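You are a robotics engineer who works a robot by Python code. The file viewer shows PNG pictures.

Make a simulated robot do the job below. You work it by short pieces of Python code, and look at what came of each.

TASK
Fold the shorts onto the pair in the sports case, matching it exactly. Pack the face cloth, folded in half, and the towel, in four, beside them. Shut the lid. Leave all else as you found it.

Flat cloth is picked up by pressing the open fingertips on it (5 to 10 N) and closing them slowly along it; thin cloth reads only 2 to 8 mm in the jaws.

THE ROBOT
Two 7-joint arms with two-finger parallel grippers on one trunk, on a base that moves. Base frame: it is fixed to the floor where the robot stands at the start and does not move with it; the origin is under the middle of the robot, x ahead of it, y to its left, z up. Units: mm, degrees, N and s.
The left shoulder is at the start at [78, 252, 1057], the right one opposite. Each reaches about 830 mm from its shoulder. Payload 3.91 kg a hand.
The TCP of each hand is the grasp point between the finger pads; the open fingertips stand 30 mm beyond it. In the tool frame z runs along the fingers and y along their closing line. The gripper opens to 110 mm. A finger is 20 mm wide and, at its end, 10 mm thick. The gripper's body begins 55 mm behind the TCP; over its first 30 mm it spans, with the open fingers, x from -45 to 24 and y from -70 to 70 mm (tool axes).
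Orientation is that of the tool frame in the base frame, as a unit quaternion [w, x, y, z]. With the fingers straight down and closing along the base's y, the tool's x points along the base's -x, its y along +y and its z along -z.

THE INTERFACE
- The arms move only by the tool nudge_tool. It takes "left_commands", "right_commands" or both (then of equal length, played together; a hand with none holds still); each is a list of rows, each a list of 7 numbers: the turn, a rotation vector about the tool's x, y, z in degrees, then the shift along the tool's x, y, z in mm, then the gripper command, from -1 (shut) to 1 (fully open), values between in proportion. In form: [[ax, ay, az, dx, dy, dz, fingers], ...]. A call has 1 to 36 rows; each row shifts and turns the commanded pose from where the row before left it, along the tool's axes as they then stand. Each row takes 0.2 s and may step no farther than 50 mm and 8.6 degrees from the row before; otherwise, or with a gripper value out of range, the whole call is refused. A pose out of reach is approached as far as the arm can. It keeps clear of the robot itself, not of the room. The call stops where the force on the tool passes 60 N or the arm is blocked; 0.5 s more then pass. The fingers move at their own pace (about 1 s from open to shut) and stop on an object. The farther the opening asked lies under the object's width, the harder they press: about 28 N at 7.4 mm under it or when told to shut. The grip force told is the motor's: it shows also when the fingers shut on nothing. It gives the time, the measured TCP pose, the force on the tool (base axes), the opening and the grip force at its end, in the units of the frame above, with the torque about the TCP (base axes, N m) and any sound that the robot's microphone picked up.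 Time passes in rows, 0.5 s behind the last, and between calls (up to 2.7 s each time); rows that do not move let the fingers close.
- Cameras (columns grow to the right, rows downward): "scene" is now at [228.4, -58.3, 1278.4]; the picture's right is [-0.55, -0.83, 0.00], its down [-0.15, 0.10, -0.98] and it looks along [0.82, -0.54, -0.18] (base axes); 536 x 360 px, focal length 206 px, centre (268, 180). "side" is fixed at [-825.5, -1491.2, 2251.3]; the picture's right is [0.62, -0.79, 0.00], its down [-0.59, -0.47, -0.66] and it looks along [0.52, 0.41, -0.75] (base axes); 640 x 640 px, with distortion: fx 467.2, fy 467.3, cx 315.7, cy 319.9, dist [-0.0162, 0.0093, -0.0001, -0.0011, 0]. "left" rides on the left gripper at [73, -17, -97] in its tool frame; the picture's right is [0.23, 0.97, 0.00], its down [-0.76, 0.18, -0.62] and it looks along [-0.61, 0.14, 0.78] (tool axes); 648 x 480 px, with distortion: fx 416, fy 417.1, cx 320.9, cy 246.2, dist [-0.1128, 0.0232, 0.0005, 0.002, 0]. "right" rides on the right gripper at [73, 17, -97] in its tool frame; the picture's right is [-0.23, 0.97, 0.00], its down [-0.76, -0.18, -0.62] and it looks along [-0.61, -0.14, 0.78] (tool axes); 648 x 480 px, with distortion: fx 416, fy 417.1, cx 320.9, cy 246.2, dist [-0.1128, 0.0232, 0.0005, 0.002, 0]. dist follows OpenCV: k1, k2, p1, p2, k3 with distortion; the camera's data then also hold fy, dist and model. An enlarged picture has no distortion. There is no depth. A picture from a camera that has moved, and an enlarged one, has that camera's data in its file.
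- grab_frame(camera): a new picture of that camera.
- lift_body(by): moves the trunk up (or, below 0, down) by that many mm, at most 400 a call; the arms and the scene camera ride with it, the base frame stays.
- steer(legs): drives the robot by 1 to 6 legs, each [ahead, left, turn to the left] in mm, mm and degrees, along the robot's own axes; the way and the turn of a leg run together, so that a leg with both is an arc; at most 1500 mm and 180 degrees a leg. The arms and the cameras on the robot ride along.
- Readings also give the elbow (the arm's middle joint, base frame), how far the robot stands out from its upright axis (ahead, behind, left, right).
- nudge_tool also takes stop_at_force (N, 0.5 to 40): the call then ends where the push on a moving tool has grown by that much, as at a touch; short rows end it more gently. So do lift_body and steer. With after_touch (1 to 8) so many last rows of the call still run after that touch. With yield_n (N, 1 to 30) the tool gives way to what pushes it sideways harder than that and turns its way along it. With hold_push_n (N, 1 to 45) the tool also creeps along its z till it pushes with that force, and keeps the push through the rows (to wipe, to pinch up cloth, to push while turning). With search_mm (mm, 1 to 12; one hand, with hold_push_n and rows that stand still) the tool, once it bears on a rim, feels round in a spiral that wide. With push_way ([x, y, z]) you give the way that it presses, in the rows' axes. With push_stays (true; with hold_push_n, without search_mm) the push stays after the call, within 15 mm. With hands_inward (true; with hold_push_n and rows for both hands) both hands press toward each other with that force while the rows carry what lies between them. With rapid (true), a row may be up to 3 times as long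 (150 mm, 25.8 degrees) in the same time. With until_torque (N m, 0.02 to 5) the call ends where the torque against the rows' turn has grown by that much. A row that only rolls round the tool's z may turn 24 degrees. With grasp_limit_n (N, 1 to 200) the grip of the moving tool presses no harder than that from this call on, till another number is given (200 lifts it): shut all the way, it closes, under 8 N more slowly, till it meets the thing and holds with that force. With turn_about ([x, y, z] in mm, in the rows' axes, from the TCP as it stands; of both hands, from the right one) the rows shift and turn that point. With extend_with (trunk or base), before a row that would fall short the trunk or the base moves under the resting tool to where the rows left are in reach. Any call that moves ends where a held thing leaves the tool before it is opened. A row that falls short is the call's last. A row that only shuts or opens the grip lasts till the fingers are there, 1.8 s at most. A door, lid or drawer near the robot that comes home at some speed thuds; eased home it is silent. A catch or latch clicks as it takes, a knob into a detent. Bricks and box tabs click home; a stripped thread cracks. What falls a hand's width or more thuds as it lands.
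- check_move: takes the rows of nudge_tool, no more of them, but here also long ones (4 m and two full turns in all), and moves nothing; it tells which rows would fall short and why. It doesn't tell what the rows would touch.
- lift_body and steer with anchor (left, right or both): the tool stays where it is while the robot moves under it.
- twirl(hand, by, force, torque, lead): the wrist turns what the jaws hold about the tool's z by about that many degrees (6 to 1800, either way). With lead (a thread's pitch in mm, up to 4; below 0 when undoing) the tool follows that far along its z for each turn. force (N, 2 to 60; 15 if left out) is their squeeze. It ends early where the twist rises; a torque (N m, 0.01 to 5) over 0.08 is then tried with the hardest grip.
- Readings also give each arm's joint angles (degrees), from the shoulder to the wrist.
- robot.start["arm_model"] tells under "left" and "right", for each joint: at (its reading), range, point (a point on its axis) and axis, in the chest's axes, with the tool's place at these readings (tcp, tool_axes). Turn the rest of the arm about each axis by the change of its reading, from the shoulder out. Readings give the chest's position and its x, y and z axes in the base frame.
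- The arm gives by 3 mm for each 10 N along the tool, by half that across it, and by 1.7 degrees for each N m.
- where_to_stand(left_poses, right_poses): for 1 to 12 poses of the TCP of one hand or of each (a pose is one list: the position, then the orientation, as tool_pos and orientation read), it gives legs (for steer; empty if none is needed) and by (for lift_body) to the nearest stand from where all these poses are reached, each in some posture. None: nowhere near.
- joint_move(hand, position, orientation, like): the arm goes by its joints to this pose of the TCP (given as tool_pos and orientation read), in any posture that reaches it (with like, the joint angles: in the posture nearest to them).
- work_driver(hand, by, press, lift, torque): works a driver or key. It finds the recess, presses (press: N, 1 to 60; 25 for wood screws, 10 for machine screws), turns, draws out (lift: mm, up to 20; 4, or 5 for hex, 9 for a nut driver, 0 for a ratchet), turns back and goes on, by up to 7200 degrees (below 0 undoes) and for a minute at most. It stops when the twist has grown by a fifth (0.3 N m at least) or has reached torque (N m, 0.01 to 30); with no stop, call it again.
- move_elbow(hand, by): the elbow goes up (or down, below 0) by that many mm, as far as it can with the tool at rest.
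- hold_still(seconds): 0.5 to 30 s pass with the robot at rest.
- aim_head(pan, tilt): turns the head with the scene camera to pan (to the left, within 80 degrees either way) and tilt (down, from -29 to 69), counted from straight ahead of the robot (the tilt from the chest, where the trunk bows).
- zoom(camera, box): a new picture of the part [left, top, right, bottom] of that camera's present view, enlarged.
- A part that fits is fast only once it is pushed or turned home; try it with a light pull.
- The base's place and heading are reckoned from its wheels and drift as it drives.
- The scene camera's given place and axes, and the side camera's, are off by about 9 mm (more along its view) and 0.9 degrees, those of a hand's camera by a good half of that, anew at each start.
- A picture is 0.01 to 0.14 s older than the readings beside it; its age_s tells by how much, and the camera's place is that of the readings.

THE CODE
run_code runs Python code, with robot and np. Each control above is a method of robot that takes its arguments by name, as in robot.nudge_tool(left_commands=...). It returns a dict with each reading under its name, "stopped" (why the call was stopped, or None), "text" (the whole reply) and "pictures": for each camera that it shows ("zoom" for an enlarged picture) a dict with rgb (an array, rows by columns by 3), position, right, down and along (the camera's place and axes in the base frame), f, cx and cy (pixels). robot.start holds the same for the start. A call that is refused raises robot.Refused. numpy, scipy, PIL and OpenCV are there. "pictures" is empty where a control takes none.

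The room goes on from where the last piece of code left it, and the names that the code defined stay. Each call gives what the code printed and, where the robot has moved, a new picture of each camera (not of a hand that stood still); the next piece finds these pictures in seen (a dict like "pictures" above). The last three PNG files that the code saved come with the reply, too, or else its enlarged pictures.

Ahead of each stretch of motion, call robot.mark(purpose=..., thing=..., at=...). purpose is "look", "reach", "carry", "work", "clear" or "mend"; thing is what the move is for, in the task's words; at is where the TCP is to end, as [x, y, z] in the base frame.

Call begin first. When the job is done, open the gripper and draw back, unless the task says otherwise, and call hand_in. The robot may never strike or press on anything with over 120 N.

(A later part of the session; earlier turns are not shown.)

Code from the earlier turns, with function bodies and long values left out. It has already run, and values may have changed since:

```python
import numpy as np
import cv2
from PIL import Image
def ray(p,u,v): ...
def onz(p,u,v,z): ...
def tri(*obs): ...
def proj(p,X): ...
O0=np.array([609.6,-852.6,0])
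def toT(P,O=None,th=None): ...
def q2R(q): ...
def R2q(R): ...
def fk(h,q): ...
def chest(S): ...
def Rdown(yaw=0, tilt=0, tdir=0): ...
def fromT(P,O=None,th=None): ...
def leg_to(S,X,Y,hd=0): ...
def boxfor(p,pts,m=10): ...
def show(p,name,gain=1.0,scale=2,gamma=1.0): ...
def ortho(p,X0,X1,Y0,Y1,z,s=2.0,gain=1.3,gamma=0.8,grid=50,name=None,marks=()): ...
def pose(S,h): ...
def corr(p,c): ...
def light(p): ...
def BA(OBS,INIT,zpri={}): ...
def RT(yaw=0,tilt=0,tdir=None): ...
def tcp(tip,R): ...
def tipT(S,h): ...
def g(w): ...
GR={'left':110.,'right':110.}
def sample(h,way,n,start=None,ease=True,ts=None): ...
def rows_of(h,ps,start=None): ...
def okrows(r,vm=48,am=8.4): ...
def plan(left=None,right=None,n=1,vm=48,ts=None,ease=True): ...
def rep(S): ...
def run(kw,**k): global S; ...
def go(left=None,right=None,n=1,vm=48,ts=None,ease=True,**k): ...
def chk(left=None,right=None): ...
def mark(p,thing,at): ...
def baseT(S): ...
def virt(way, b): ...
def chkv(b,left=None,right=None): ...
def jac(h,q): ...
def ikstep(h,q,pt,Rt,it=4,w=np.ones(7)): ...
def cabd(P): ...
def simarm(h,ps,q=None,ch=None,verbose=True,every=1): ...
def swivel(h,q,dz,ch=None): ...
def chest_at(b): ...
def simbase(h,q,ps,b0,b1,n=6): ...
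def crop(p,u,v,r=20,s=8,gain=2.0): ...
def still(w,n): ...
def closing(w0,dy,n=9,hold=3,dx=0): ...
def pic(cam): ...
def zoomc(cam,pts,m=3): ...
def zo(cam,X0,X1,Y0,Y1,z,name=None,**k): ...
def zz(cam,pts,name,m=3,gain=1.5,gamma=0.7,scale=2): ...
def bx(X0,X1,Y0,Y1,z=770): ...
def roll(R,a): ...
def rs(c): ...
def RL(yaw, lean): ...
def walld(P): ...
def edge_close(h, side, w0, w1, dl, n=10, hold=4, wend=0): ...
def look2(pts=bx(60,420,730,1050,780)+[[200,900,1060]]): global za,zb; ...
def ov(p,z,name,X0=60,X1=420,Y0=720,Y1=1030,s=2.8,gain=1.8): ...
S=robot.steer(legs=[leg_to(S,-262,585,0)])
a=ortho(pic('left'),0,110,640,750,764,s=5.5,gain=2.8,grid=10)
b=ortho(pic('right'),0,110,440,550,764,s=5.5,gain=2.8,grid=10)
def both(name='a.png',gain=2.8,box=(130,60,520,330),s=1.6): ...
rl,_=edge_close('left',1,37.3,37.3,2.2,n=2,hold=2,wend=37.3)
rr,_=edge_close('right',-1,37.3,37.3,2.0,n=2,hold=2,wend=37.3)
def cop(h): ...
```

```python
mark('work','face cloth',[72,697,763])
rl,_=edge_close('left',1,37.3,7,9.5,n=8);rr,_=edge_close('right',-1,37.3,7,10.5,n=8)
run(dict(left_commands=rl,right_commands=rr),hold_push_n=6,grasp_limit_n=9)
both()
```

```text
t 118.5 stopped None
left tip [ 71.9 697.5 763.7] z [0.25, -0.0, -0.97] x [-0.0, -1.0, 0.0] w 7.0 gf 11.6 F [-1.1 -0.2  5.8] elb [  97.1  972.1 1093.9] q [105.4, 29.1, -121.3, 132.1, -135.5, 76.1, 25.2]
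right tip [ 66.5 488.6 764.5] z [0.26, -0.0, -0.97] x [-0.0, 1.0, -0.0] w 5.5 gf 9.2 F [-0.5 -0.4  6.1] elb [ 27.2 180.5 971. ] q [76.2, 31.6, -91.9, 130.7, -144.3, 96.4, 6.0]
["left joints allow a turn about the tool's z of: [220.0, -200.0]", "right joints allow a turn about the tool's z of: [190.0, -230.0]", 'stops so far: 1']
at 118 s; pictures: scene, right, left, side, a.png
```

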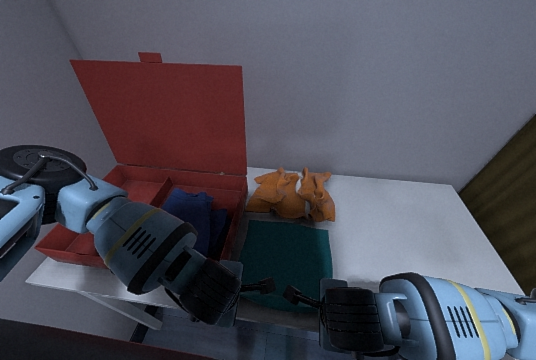

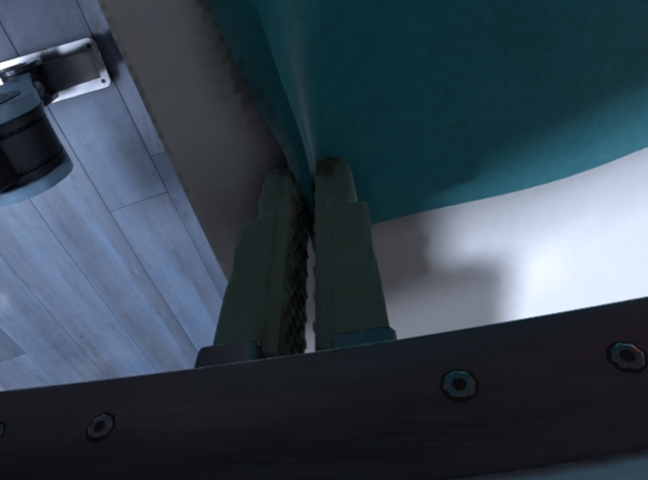

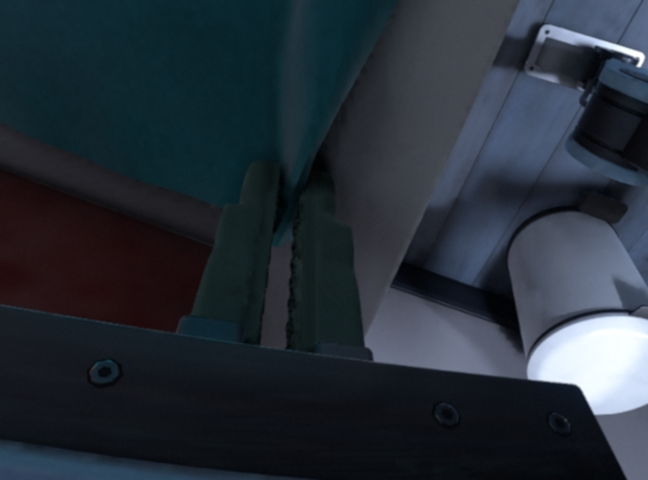

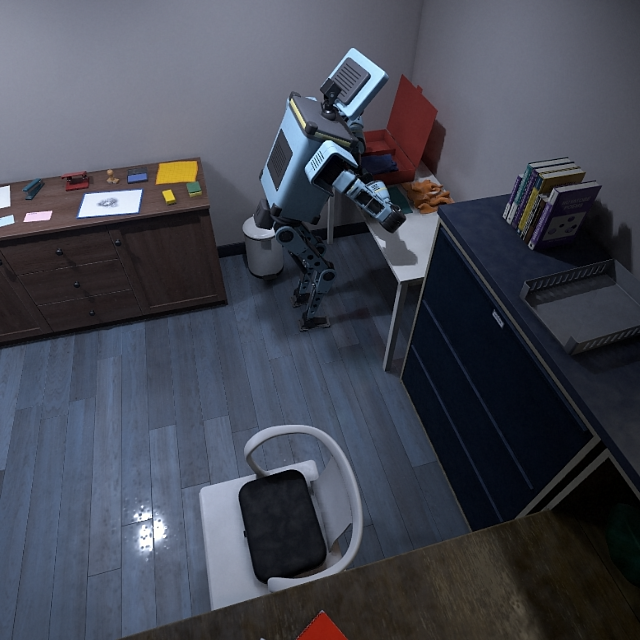

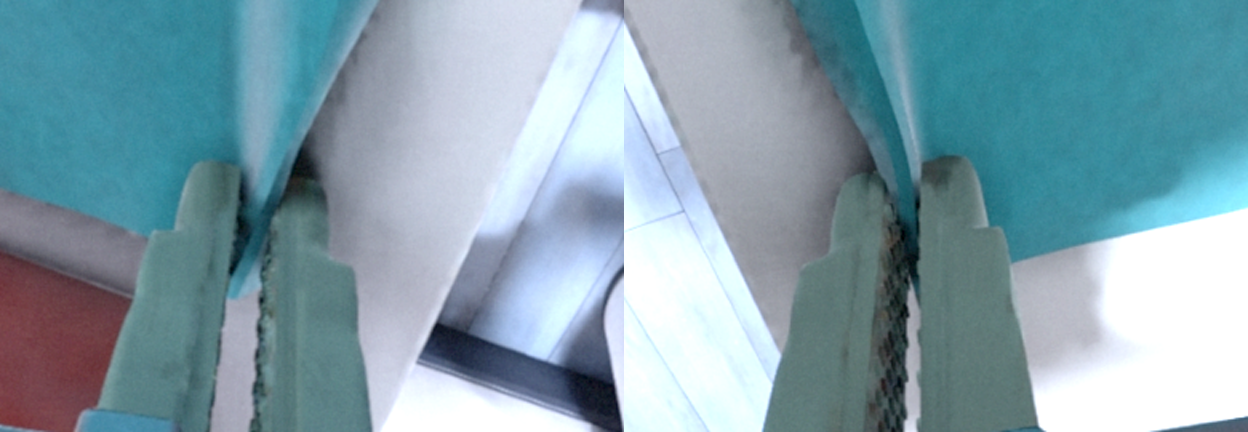

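```python
mark('work','face cloth',[249,688,780])
Lf=[([92,696,812],RL(90,5),0),([160,692,842],RL(90,-10),0),([222,689,818],RL(90,-20),0),([249,688,781],RL(90,-25),0)]
Rf=[([87,487.5,812],RL(-90,-5),0),([156,484,842],RL(-90,10),0),([218,481,818],RL(-90,20),0),([245,480,781],RL(-90,25),0)]
kw=plan(Lf,Rf,16);t=robot.check_move(**kw)['text'];print(t)
if 'every row' in t:
    run(kw);both(box=(60,0,600,330),s=1.2)
    zz('side',bx(100,320,440,740,780),'b.png',scale=1.3,gain=2.5)
```

```text
every row is in reach
t 122.1 stopped None
left tip [249.3 689.1 777.1] z [-0.43, 0.0, -0.91] x [0.0, -1.0, -0.0] w 5.5 gf 7.1 F [ 0.2  0.3 -0.3] elb [ 122.6  875.4 1085. ] q [103.6, 12.4, -105.4, 56.9, -71.8, 87.3, -47.1]
right tip [244.8 480.5 778. ] z [-0.42, 0.0, -0.91] x [-0.0, 1.0, 0.0] w 5.3 gf 7.7 F [-0.1 -0.1  0.3] elb [  98.6  290.6 1023.9] q [89.9, 11.6, -76.3, 56.9, -97.3, 101.6, -46.0]
["left joints allow a turn about the tool's z of: [120.0, -230.0]", "right joints allow a turn about the tool's z of: [220.0, -120.0]", 'stops so far: 1']
at 122 s; pictures: scene, right, left, side, a.png, b.png
```

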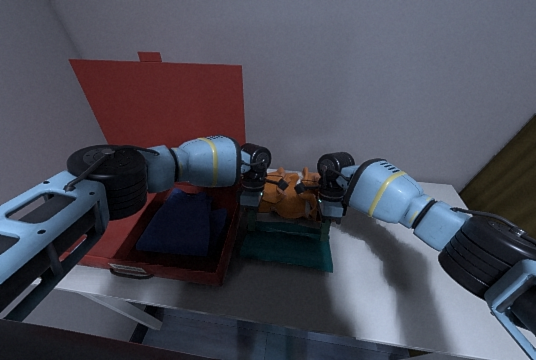

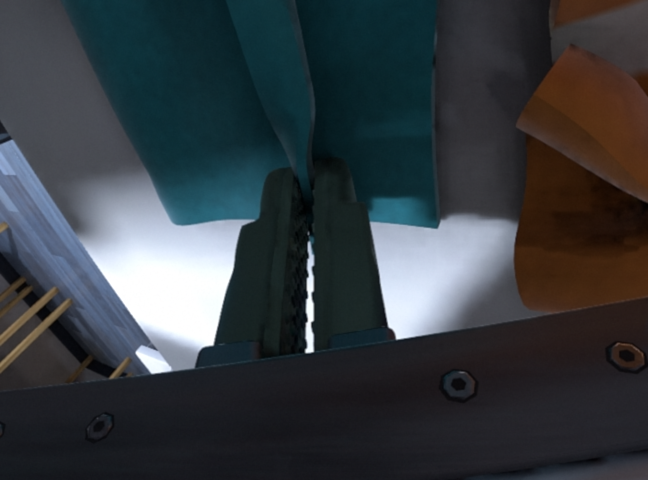

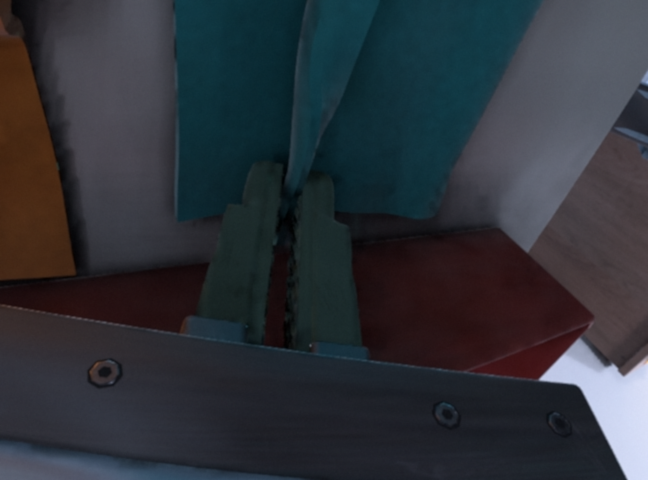

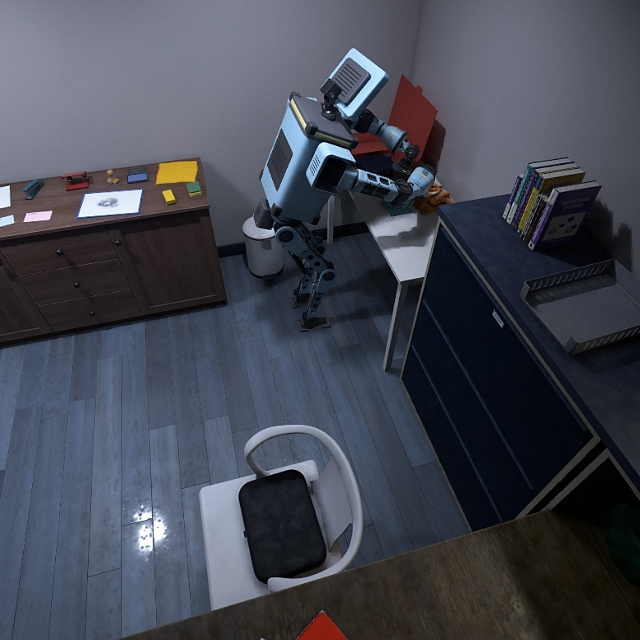

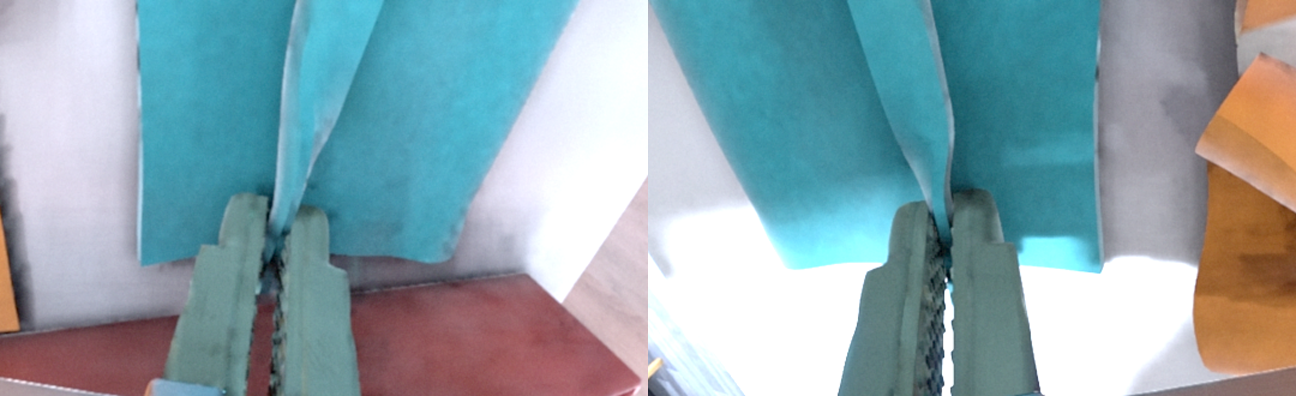

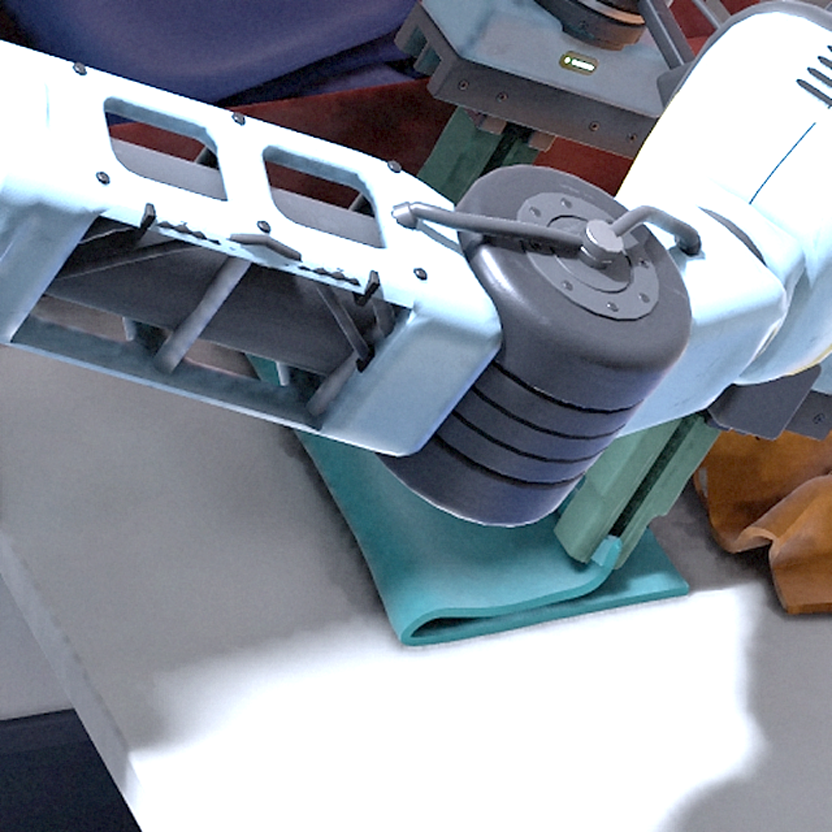

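```python
zf=zo('scene',120,330,430,740,767,'a.png',s=3.4,gain=2.5,grid=10)
```

```text
at 122 s; pictures: a.png
```

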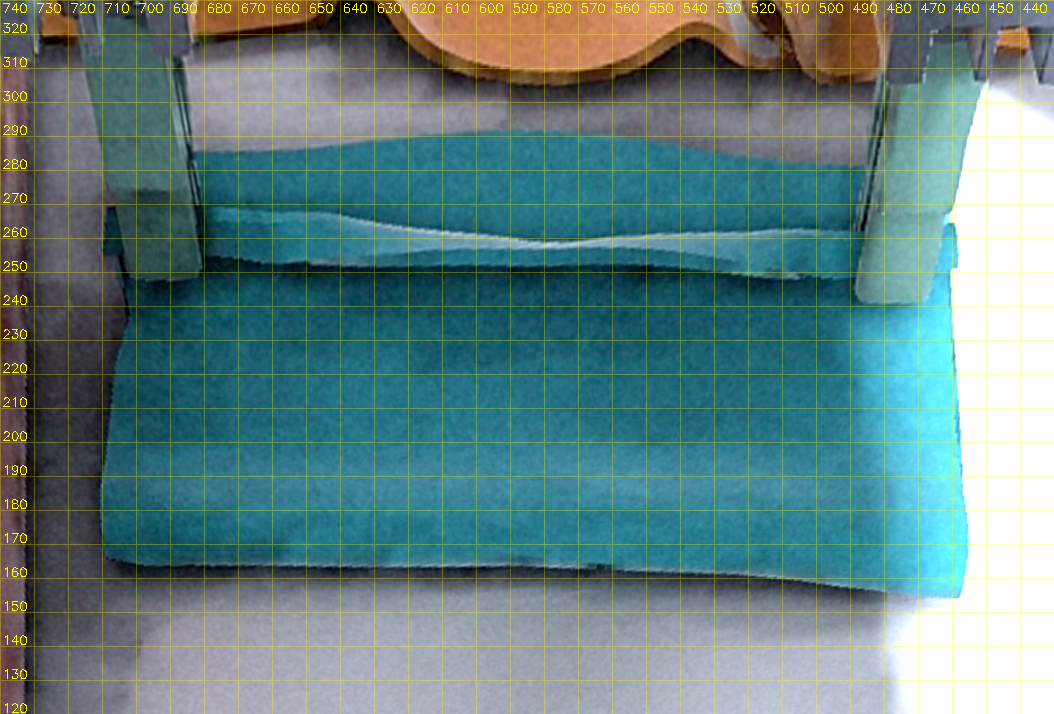

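```python
mark('clear','face cloth',[280,680,860])
Lf=[([268,688,784],RL(90,-15),42),([290,688,792],RL(90,-8),46),([285,680,860],RL(90,0),46)]
Rf=[([266,480,784],RL(-90,15),42),([287,480,792],RL(-90,8),46),([275,462,860],RL(-90,0),46)]
kw=plan(Lf,Rf,11,ts=[0,4,7,11],ease=False);t=robot.check_move(**kw)['text'];print(t)
if 'every row' in t:
    run(kw);both(box=(60,0,600,330),s=1.2,name='c.png')
    zz('side',bx(100,320,440,740,780),'b.png',scale=1.3,gain=2.5)
    zf=zo('scene',120,330,430,740,767,'a.png',s=3.4,gain=2.5,grid=10)
```

```text
every row is in reach
t 124.8 stopped None
left tip [285.6 679.8 860.1] z [-0.01, 0.0, -1.0] x [-0.0, -1.0, -0.0] w 46.3 gf 0.0 F [-0.4 -0.1  0.1] elb [ 120.1  925.8 1162.2] q [117.0, 21.2, -107.0, 83.3, -85.6, 74.5, -28.4]
right tip [275.2 461.6 860. ] z [-0.0, -0.0, -1.0] x [0.0, 1.0, -0.0] w 45.6 gf 0.2 F [0.2 0.2 0.2] elb [  92.1  213.8 1061.9] q [95.5, 25.1, -75.4, 87.6, -107.7, 95.2, -31.0]
["left joints allow a turn about the tool's z of: [140.0, -200.0]", "right joints allow a turn about the tool's z of: [210.0, -140.0]", 'stops so far: 1']
at 125 s; pictures: scene, right, left, side, c.png, b.png, a.png
```

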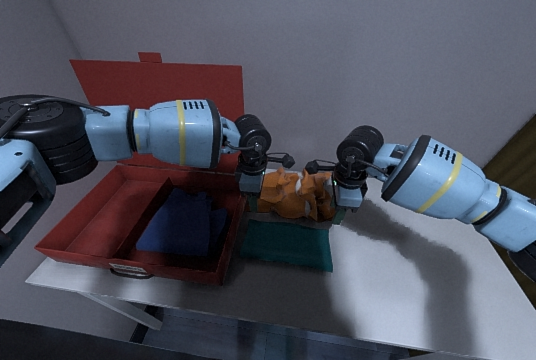

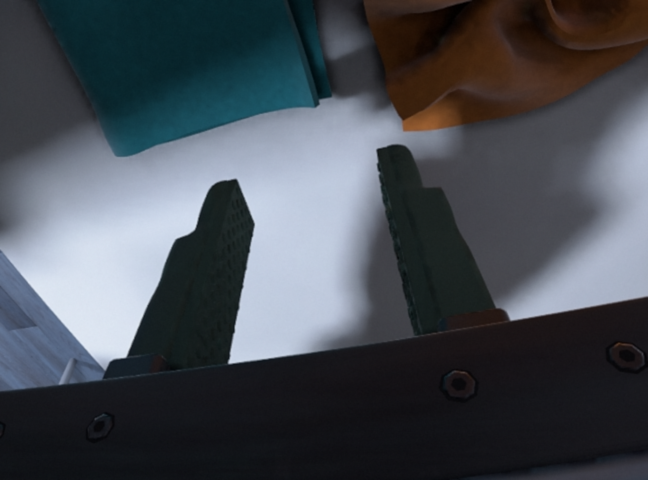

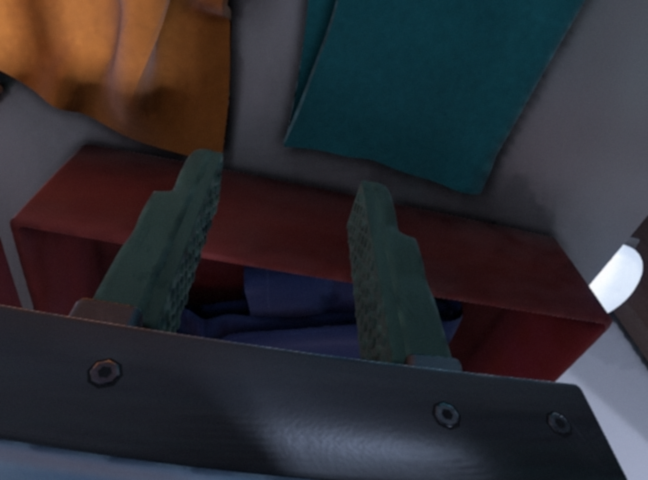

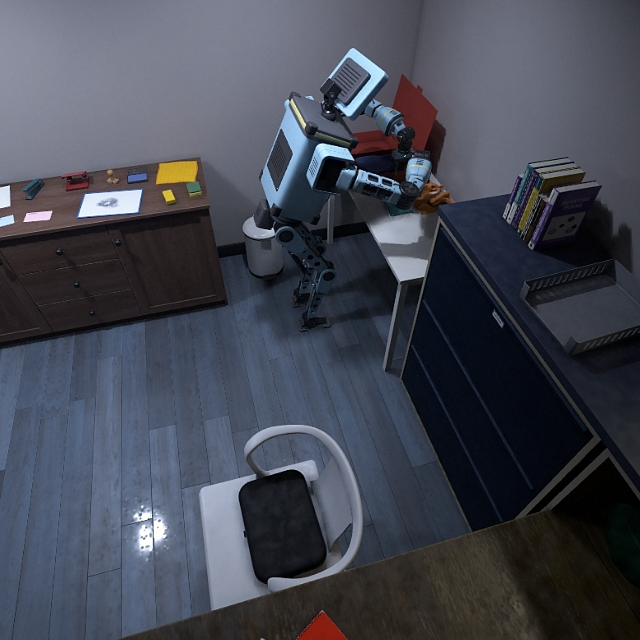

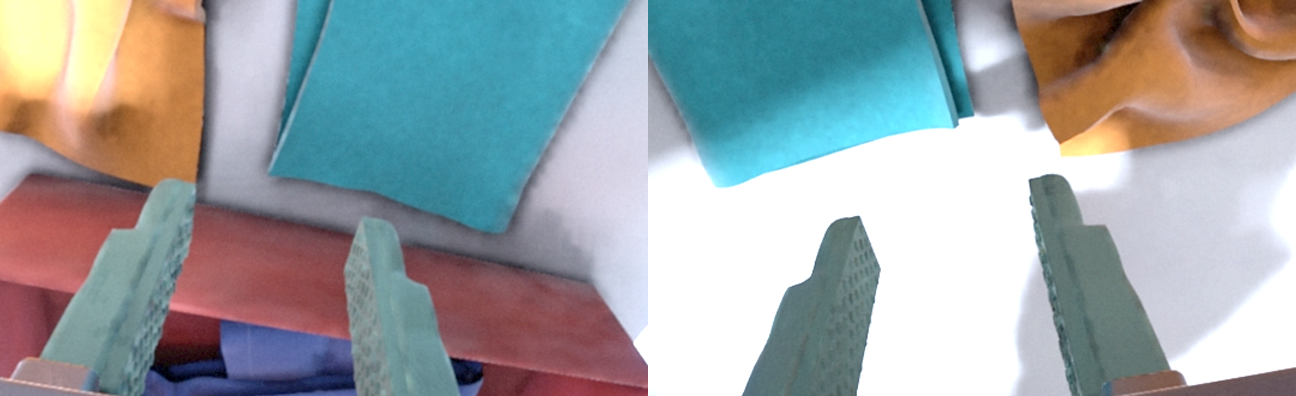

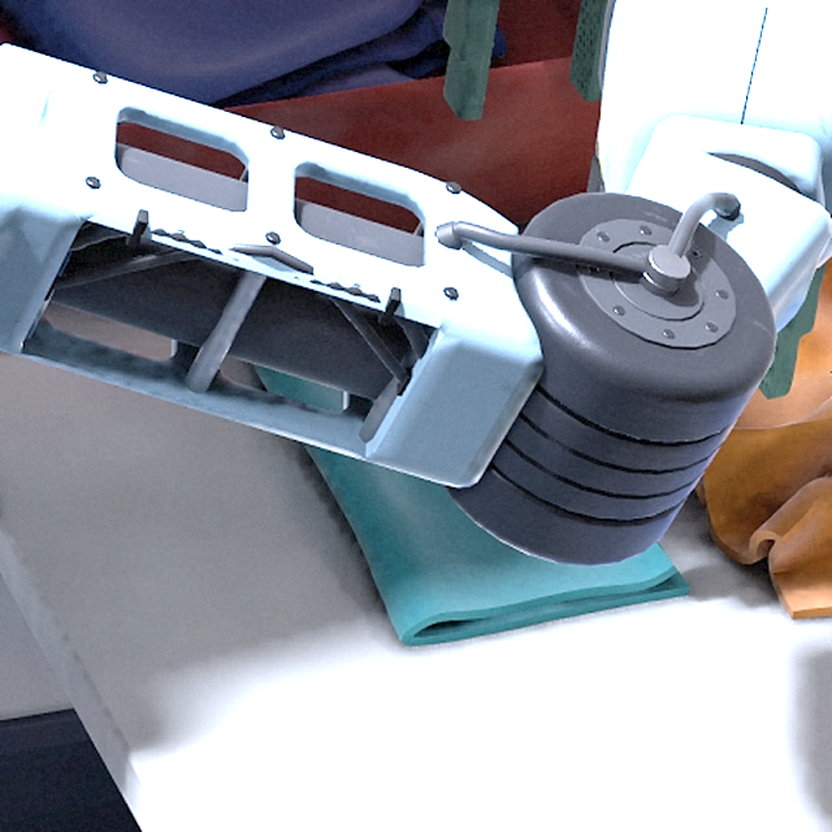

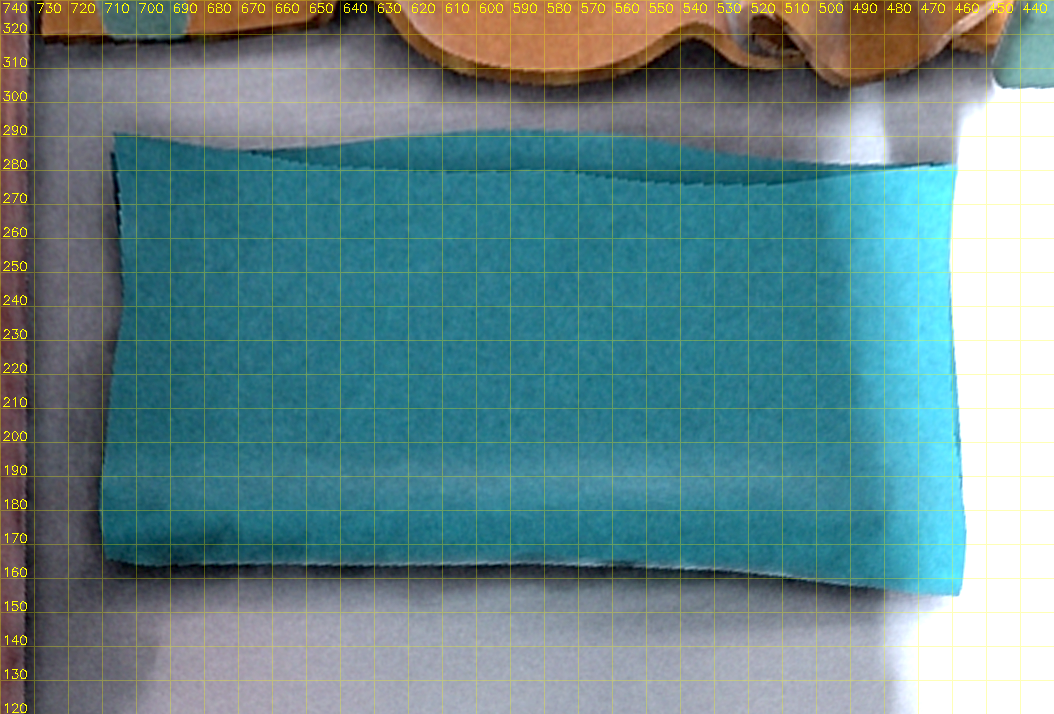

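```python
Lw=[([265,620,870],RL(125,2),47),([225,510,850],RL(170,6),47),([221,478,800],RL(180,7.5),47)]
Rw=[([250,340,890],RL(-90,0),46),([230,250,910],RL(-90,0),46),([225,220,910],RL(-90,0),46)]
Lc=[([221,497,764],RL(180,22),0),([221,560,900],RL(170,8),0),([230,800,1080],RL(130,0),0),([330,1106,1050],RL(90,12),0),([340,1106,980],RL(90,15),0),([165,1106,785],RL(90,25),0)]
chk(Lw+Lc,Rw)
simarm('left',sample('left',Lw+Lc,40),every=4);print(simarm('right',sample('right',Rw,10),every=4)[1])
```

```text
Traceback (most recent call last):
  File "code70", line 5, in <module>
    chk(Lw+Lc,Rw)
    ~~~^^^^^^^^^^
  File "code12", line 57, in chk
    print(robot.check_move(**kw)['text'])
          ~~~~~~~~~~~~~~~~^^^^^^
Refused: give rows for one hand, or as many for the one as for the other
at 125 s; pictures: none, as the robot has not moved
```

```python
chk(Lw+Lc);chk(None,Rw)
simarm('left',sample('left',Lw+Lc,40),every=4);print(simarm('right',sample('right',Rw,10),every=4)[1])
```

```text
left hand would fall short: row 2, 3, 4, 5 (row 2: the arm would meet the other arm; short by 35.0 mm and 14.0 degrees; another posture of the arm reaches the last pose; with extend_with the robot looks for a place from which the rows are in reach)
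every row is in reach
0 elb [ 121.3  922.2 1163.4] cab 708 err 0 [ 117.   21. -107.   84.  -86.   75.  -23.]
4 elb [ 126.9  897.  1170.2] cab 669 err 0 [ 118.   16. -107.   85.  -86.   75.    4.]
8 elb [ 132.6  841.  1171.3] cab 599 err 0 [ 119.    6. -108.   82.  -86.   76.   40.]
12 elb [ 114.9  729.8 1130.6] cab 491 err 0 [ 112.  -13. -111.   62.  -85.   78.   72.]
16 elb [ 113.   781.4 1057. ] cab 526 err 0 [  96.   -4.  -81.   74. -115.  106.   68.]
20 elb [ 116.2  938.  1139.9] cab 706 err 0 [109.  23. -68.  99. -94. 114.  42.]
24 elb [  34.5 1071.7 1166.3] cab 914 err 0 [114.  50. -64. 100. -89. 114.  -9.]
28 elb [  -9.1 1108.2 1164.7] cab 914 err 0 [ 113.   60.  -65.   72. -101.  103.  -74.]
32 elb [ -34.7 1122.4 1121.8] cab 914 err 0 [  98.   65.  -66.   75. -102.   80.  -81.]
36 elb [-122.  1157.  1116.8] cab 914 err 0 [  80.   80.  -70.   95. -104.   55.  -71.]
39 elb [-181.3 1168.4 1149.2] cab 914 err 0 [  70.   92.  -78.  109. -115.   36.  -60.]
0 elb [  87.5  199.7 1063.4] cab 235 err 0 [  95.   28.  -75.   90. -107.   96.  -31.]
4 elb [  40.1  117.4 1080.5] cab 157 err 0 [  95.   44.  -72.  100. -103.   97.  -38.]
8 elb [ -21.8   57.1 1101.9] cab 135 err 0 [ 95.  59. -69. 104. -99.  96. -49.]
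9 elb [ -31.5   50.4 1104.4] cab 133 err 0 [ 94.  62. -68. 103. -98.  96. -51.]
132.71886156170206
at 125 s; pictures: scene, side
```

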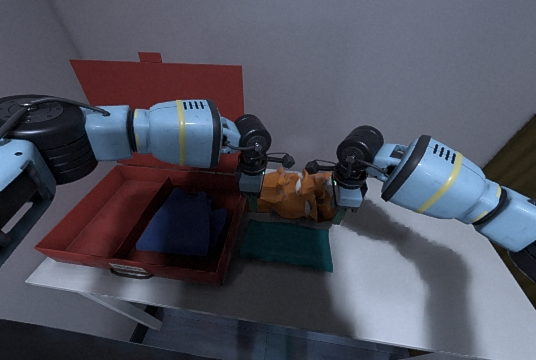

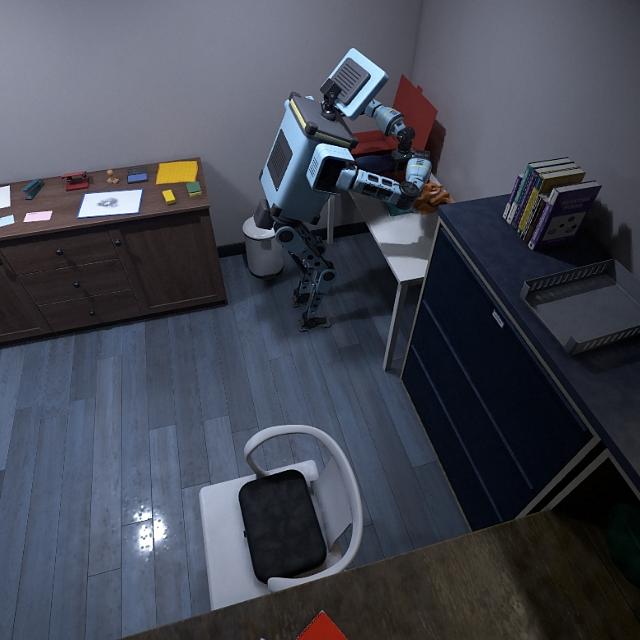

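```python
chk(Lw+Lc,Rw+[Rw[-1]]*len(Lc))
kw=plan(Lw,Rw,14);t=robot.check_move(**kw)['text'];print(t)
mark('reach','face cloth',[221,478,765])
if 'every row' in t:
    run(kw)
    ortho(pic('left'),140,310,420,540,767,s=5,gain=2.2,grid=10,name='a.png')
```

```text
left hand would fall short: row 4 (row 4: the arm would meet the robot's body; short by 30.0 mm and 11.0 degrees; another posture of the arm reaches the last pose; with extend_with the robot looks for a place from which the rows are in reach)
every row is in reach
t 128.0 stopped None
left tip [220.6 477.6 801. ] z [0.0, 0.13, -0.99] x [1.0, 0.0, 0.0] w 46.3 gf 0.0 F [-0.2  0.4  0.1] elb [ 110.6  720.4 1118.9] q [109.9, -14.8, -111.2, 58.9, -85.9, 77.5, 74.8]
right tip [225.2 219.7 909.5] z [-0.0, 0.0, -1.0] x [0.0, 1.0, 0.0] w 45.6 gf 0.1 F [-0.1 -0.1  0.5] elb [ -31.2   50.9 1102. ] q [93.9, 61.3, -67.4, 103.0, -98.6, 96.3, -51.2]
["left joints allow a turn about the tool's z of: [240.0, -90.0]", "right joints allow a turn about the tool's z of: [220.0, -120.0]", 'stops so far: 1']
at 128 s; pictures: scene, right, left, side, a.png
```

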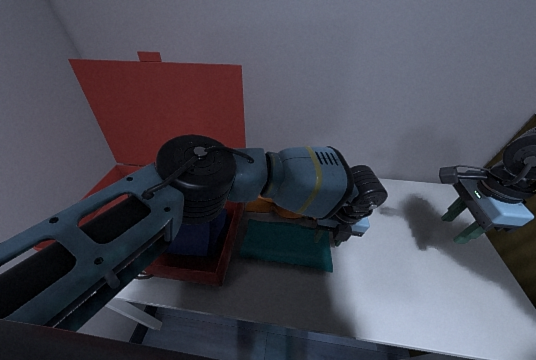

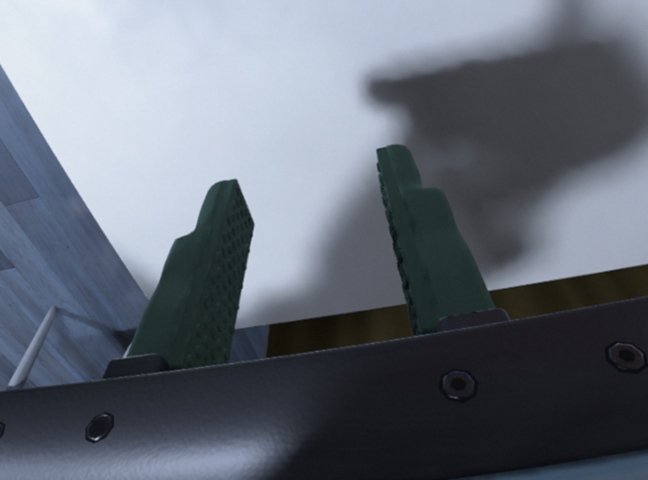

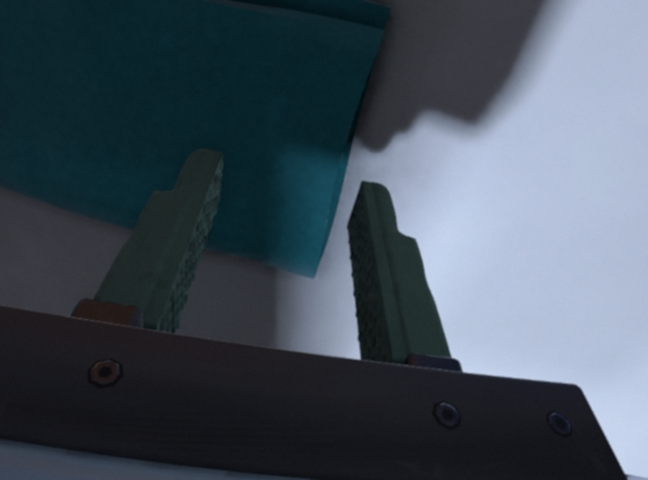

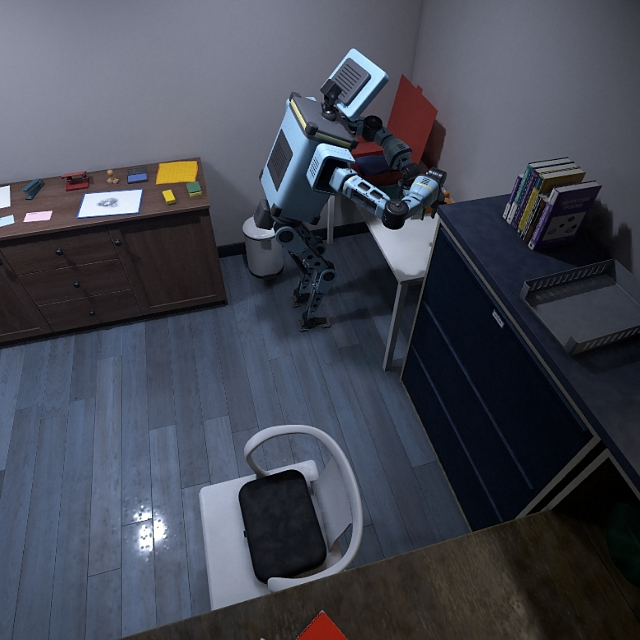

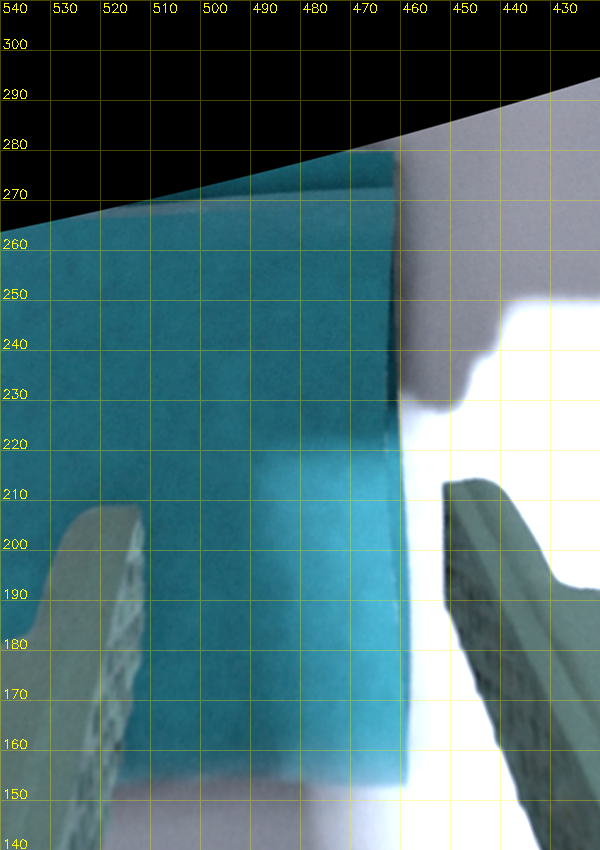

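```python
for ln in (12,15,18): print(ln,end=' ');chk([([217,479,763],RL(180,7.5),46),([217,497,764],RL(180,ln),10)])
go(left=[([217,478.5,778],RL(180,7.5),46.3)],n=3)
run(dict(left_commands=still(46.3,8)),hold_push_n=6);print(cop('left'))
```

```text
12 every row is in reach
15 every row is in reach
18 every row is in reach
t 129.0 stopped None
left tip [216.7 478.3 777.8] z [0.0, 0.13, -0.99] x [1.0, -0.01, 0.0] w 46.3 gf 0.1 F [0.1 0.2 0.2] elb [ 107.5  718.1 1105. ] q [107.5, -15.3, -112.6, 57.8, -87.3, 75.7, 74.4]
right tip [225.4 220.2 909.3] z [-0.0, 0.0, -1.0] x [0.0, 1.0, 0.0] w 45.6 gf 0.1 F [ 0.1 -0.1  0.4] elb [ -30.4   51.5 1101.1] q [93.9, 61.3, -67.5, 103.0, -98.7, 96.3, -51.1]
["left joints allow a turn about the tool's z of: [240.0, -90.0]", 'stops so far: 1']
t 130.7 stopped None
left tip [216.8 480.1 765.9] z [0.01, 0.12, -0.99] x [1.0, -0.01, 0.01] w 46.3 gf 0.0 F [ 0.2 -0.3  6.6] elb [ 106.6  717.7 1097. ] q [106.1, -15.3, -113.3, 56.9, -88.0, 74.6, 74.0]
right tip [225.  219.9 909.2] z [-0.0, 0.0, -1.0] x [0.0, 1.0, 0.0] w 45.6 gf 0.2 F [-0.  -0.1  0.4] elb [ -30.4   51.5 1101.1] q [93.9, 61.3, -67.5, 103.0, -98.7, 96.3, -51.1]
["left joints allow a turn about the tool's z of: [240.0, -90.0]", 'stops so far: 1']
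[ -0.3 -14.9]
at 131 s; pictures: scene, left, side
```

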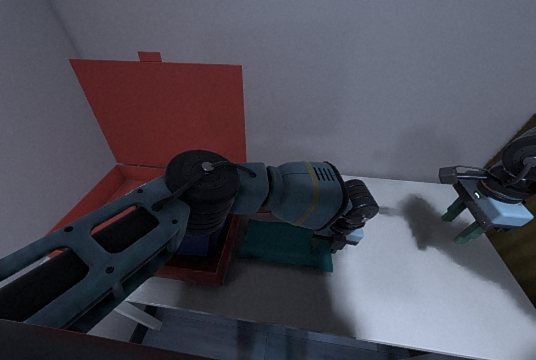

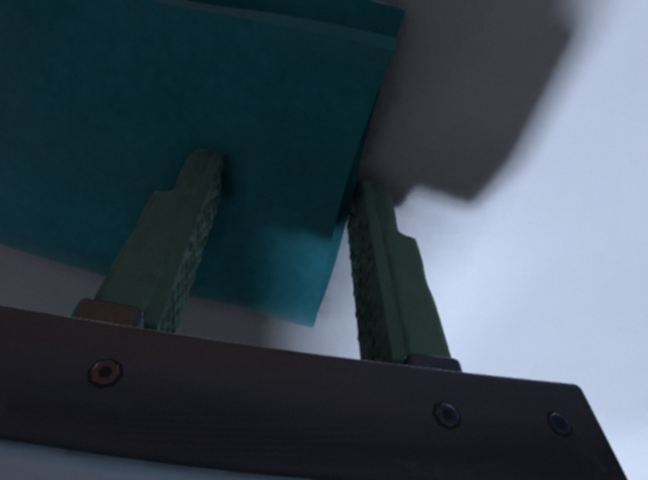

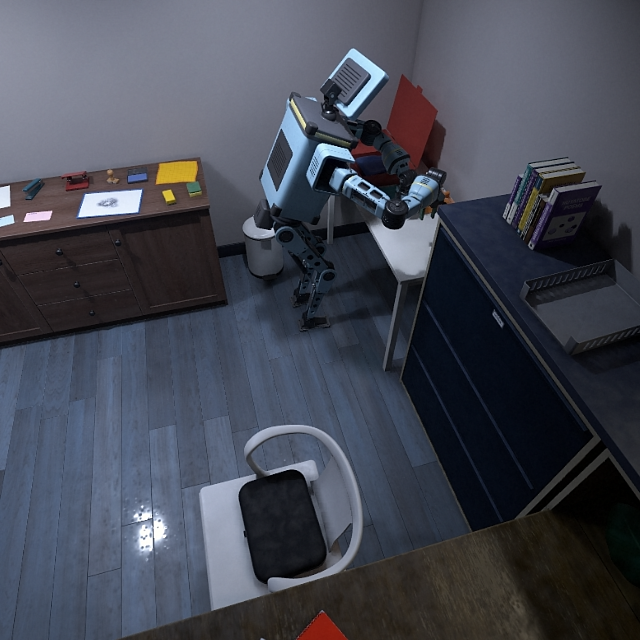

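```python
mark('work','face cloth',[217,497,765])
rl,_=edge_close('left',1,46.3,10,10,n=9)
run(dict(left_commands=rl),hold_push_n=6,grasp_limit_n=10)
show(pic('left'),'a.png',2.5,1.5,0.7)
```

```text
t 134.4 stopped None
left tip [217.1 498.7 766.2] z [0.0, 0.3, -0.96] x [1.0, -0.0, 0.0] w 11.0 gf 8.2 F [-0.1 -0.1  6.4] elb [  93.1  698.9 1076. ] q [101.3, -18.9, -108.6, 49.4, -96.5, 87.3, 71.9]
right tip [225.  219.9 909.4] z [-0.0, 0.0, -1.0] x [0.0, 1.0, 0.0] w 45.6 gf 0.1 F [-0.1 -0.1  0.3] elb [ -30.5   51.7 1102. ] q [93.9, 61.3, -67.5, 103.0, -98.7, 96.3, -51.1]
["left joints allow a turn about the tool's z of: [10.0, -100.0]", 'stops so far: 1']
at 134 s; pictures: scene, left, side, a.png
```

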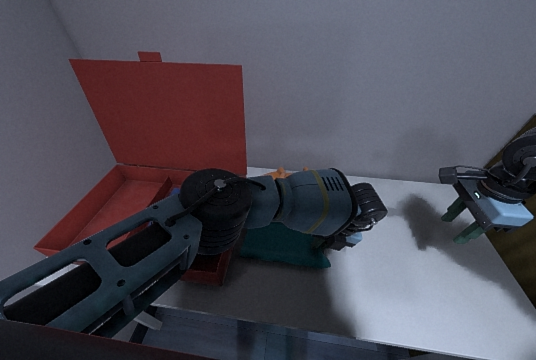

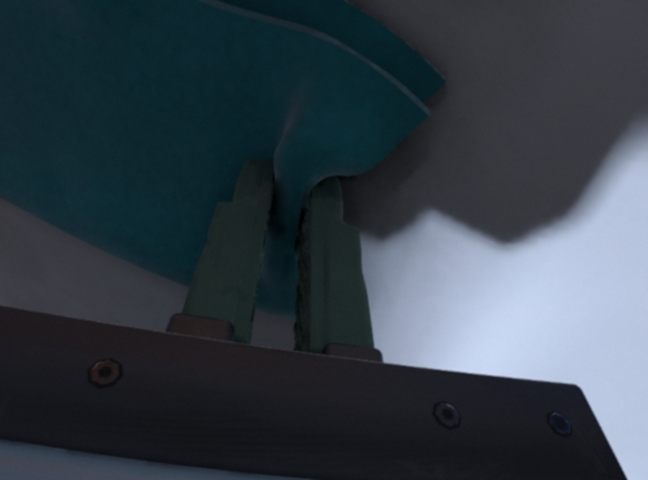

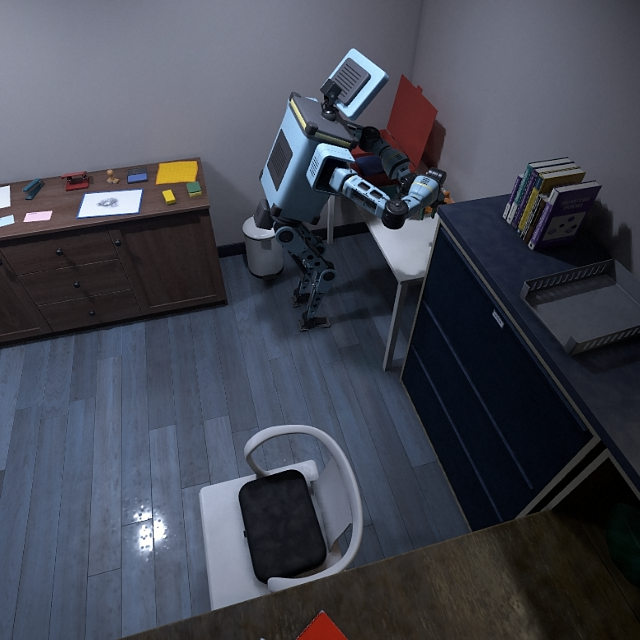

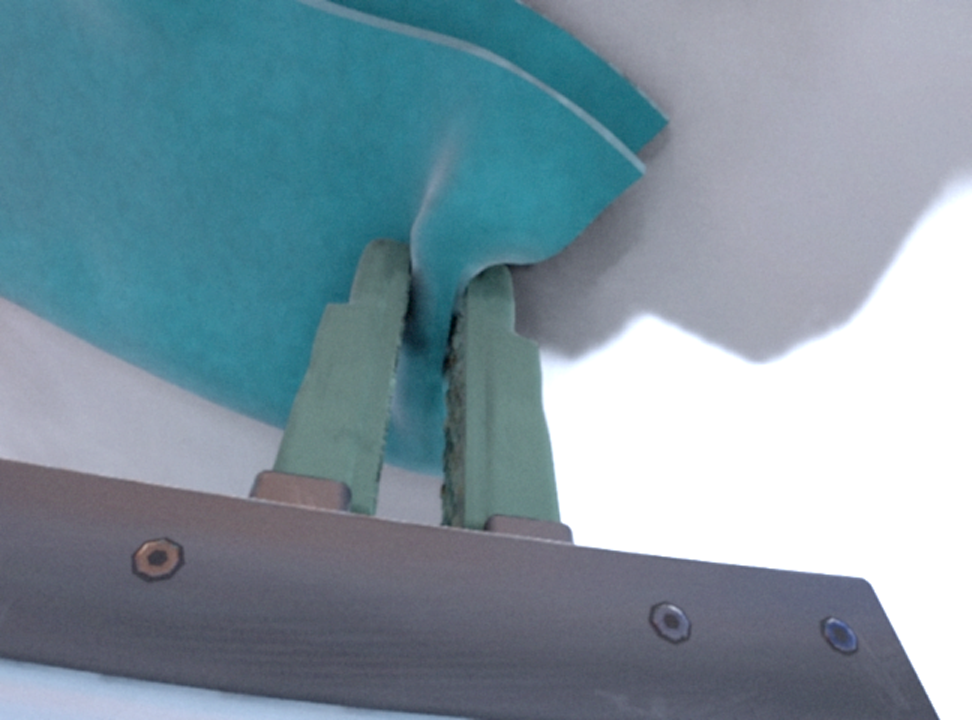

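```python
mark('carry','face cloth',[165,1106,780])
Lw=[([217,550,880],RL(178,8),0),([222,620,1030],RL(160,2),0),([255,850,1085],RL(125,0),0),([330,1104,1065],RL(90,8),0)]
kw=plan(Lw,None,26);t=robot.check_move(**kw)['text'];print(t)
simarm('left',sample('left',Lw,26),every=5)
if 'every row' in t:
    run(kw)
    S=robot.aim_head(pan=30,tilt=40)
    look2(bx(60,420,980,1220,780)+[[330,1106,1100]])
```

```text
every row is in reach
0 elb [ 103.8  717.8 1088.2] cab 481 err 0 [ 104.  -15. -107.   56.  -96.   87.   74.]
5 elb [ 132.5  825.4 1157.7] cab 566 err 0 [116.   4. -98.  84. -90.  90.  76.]
10 elb [ 114.9  921.1 1221.5] cab 673 err 0 [126.  20. -87.  94. -80.  98.  51.]
15 elb [  49.2 1047.8 1216.8] cab 875 err 0 [127.  45. -82.  95. -79. 106.   0.]
20 elb [   1.3 1096.6 1202.8] cab 914 err 0 [127.  57. -82.  82. -88. 104. -48.]
25 elb [   2.8 1096.4 1197.8] cab 914 err 0 [125.  57. -83.  61. -93.  98. -86.]
t 140.1 stopped None
left tip [ 333.7 1103.4 1063. ] z [0.13, 0.0, -0.99] x [-0.0, -1.0, -0.0] w 7.7 gf 10.1 F [-0.2 -0.3 -0.1] elb [   5.3 1093.2 1202.1] q [126.8, 56.3, -86.5, 59.8, -91.7, 97.2, -86.3]
right tip [225.3 220.  909.1] z [-0.0, -0.0, -1.0] x [0.0, 1.0, -0.0] w 45.6 gf 0.0 F [-0.1 -0.2  0.2] elb [ -30.5   51.7 1102. ] q [93.9, 61.2, -67.5, 103.0, -98.7, 96.2, -51.1]
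["left joints allow a turn about the tool's z of: [80.0, -250.0]", 'stops so far: 1']
at 142 s; pictures: scene, left, side, b.png, a.png
```

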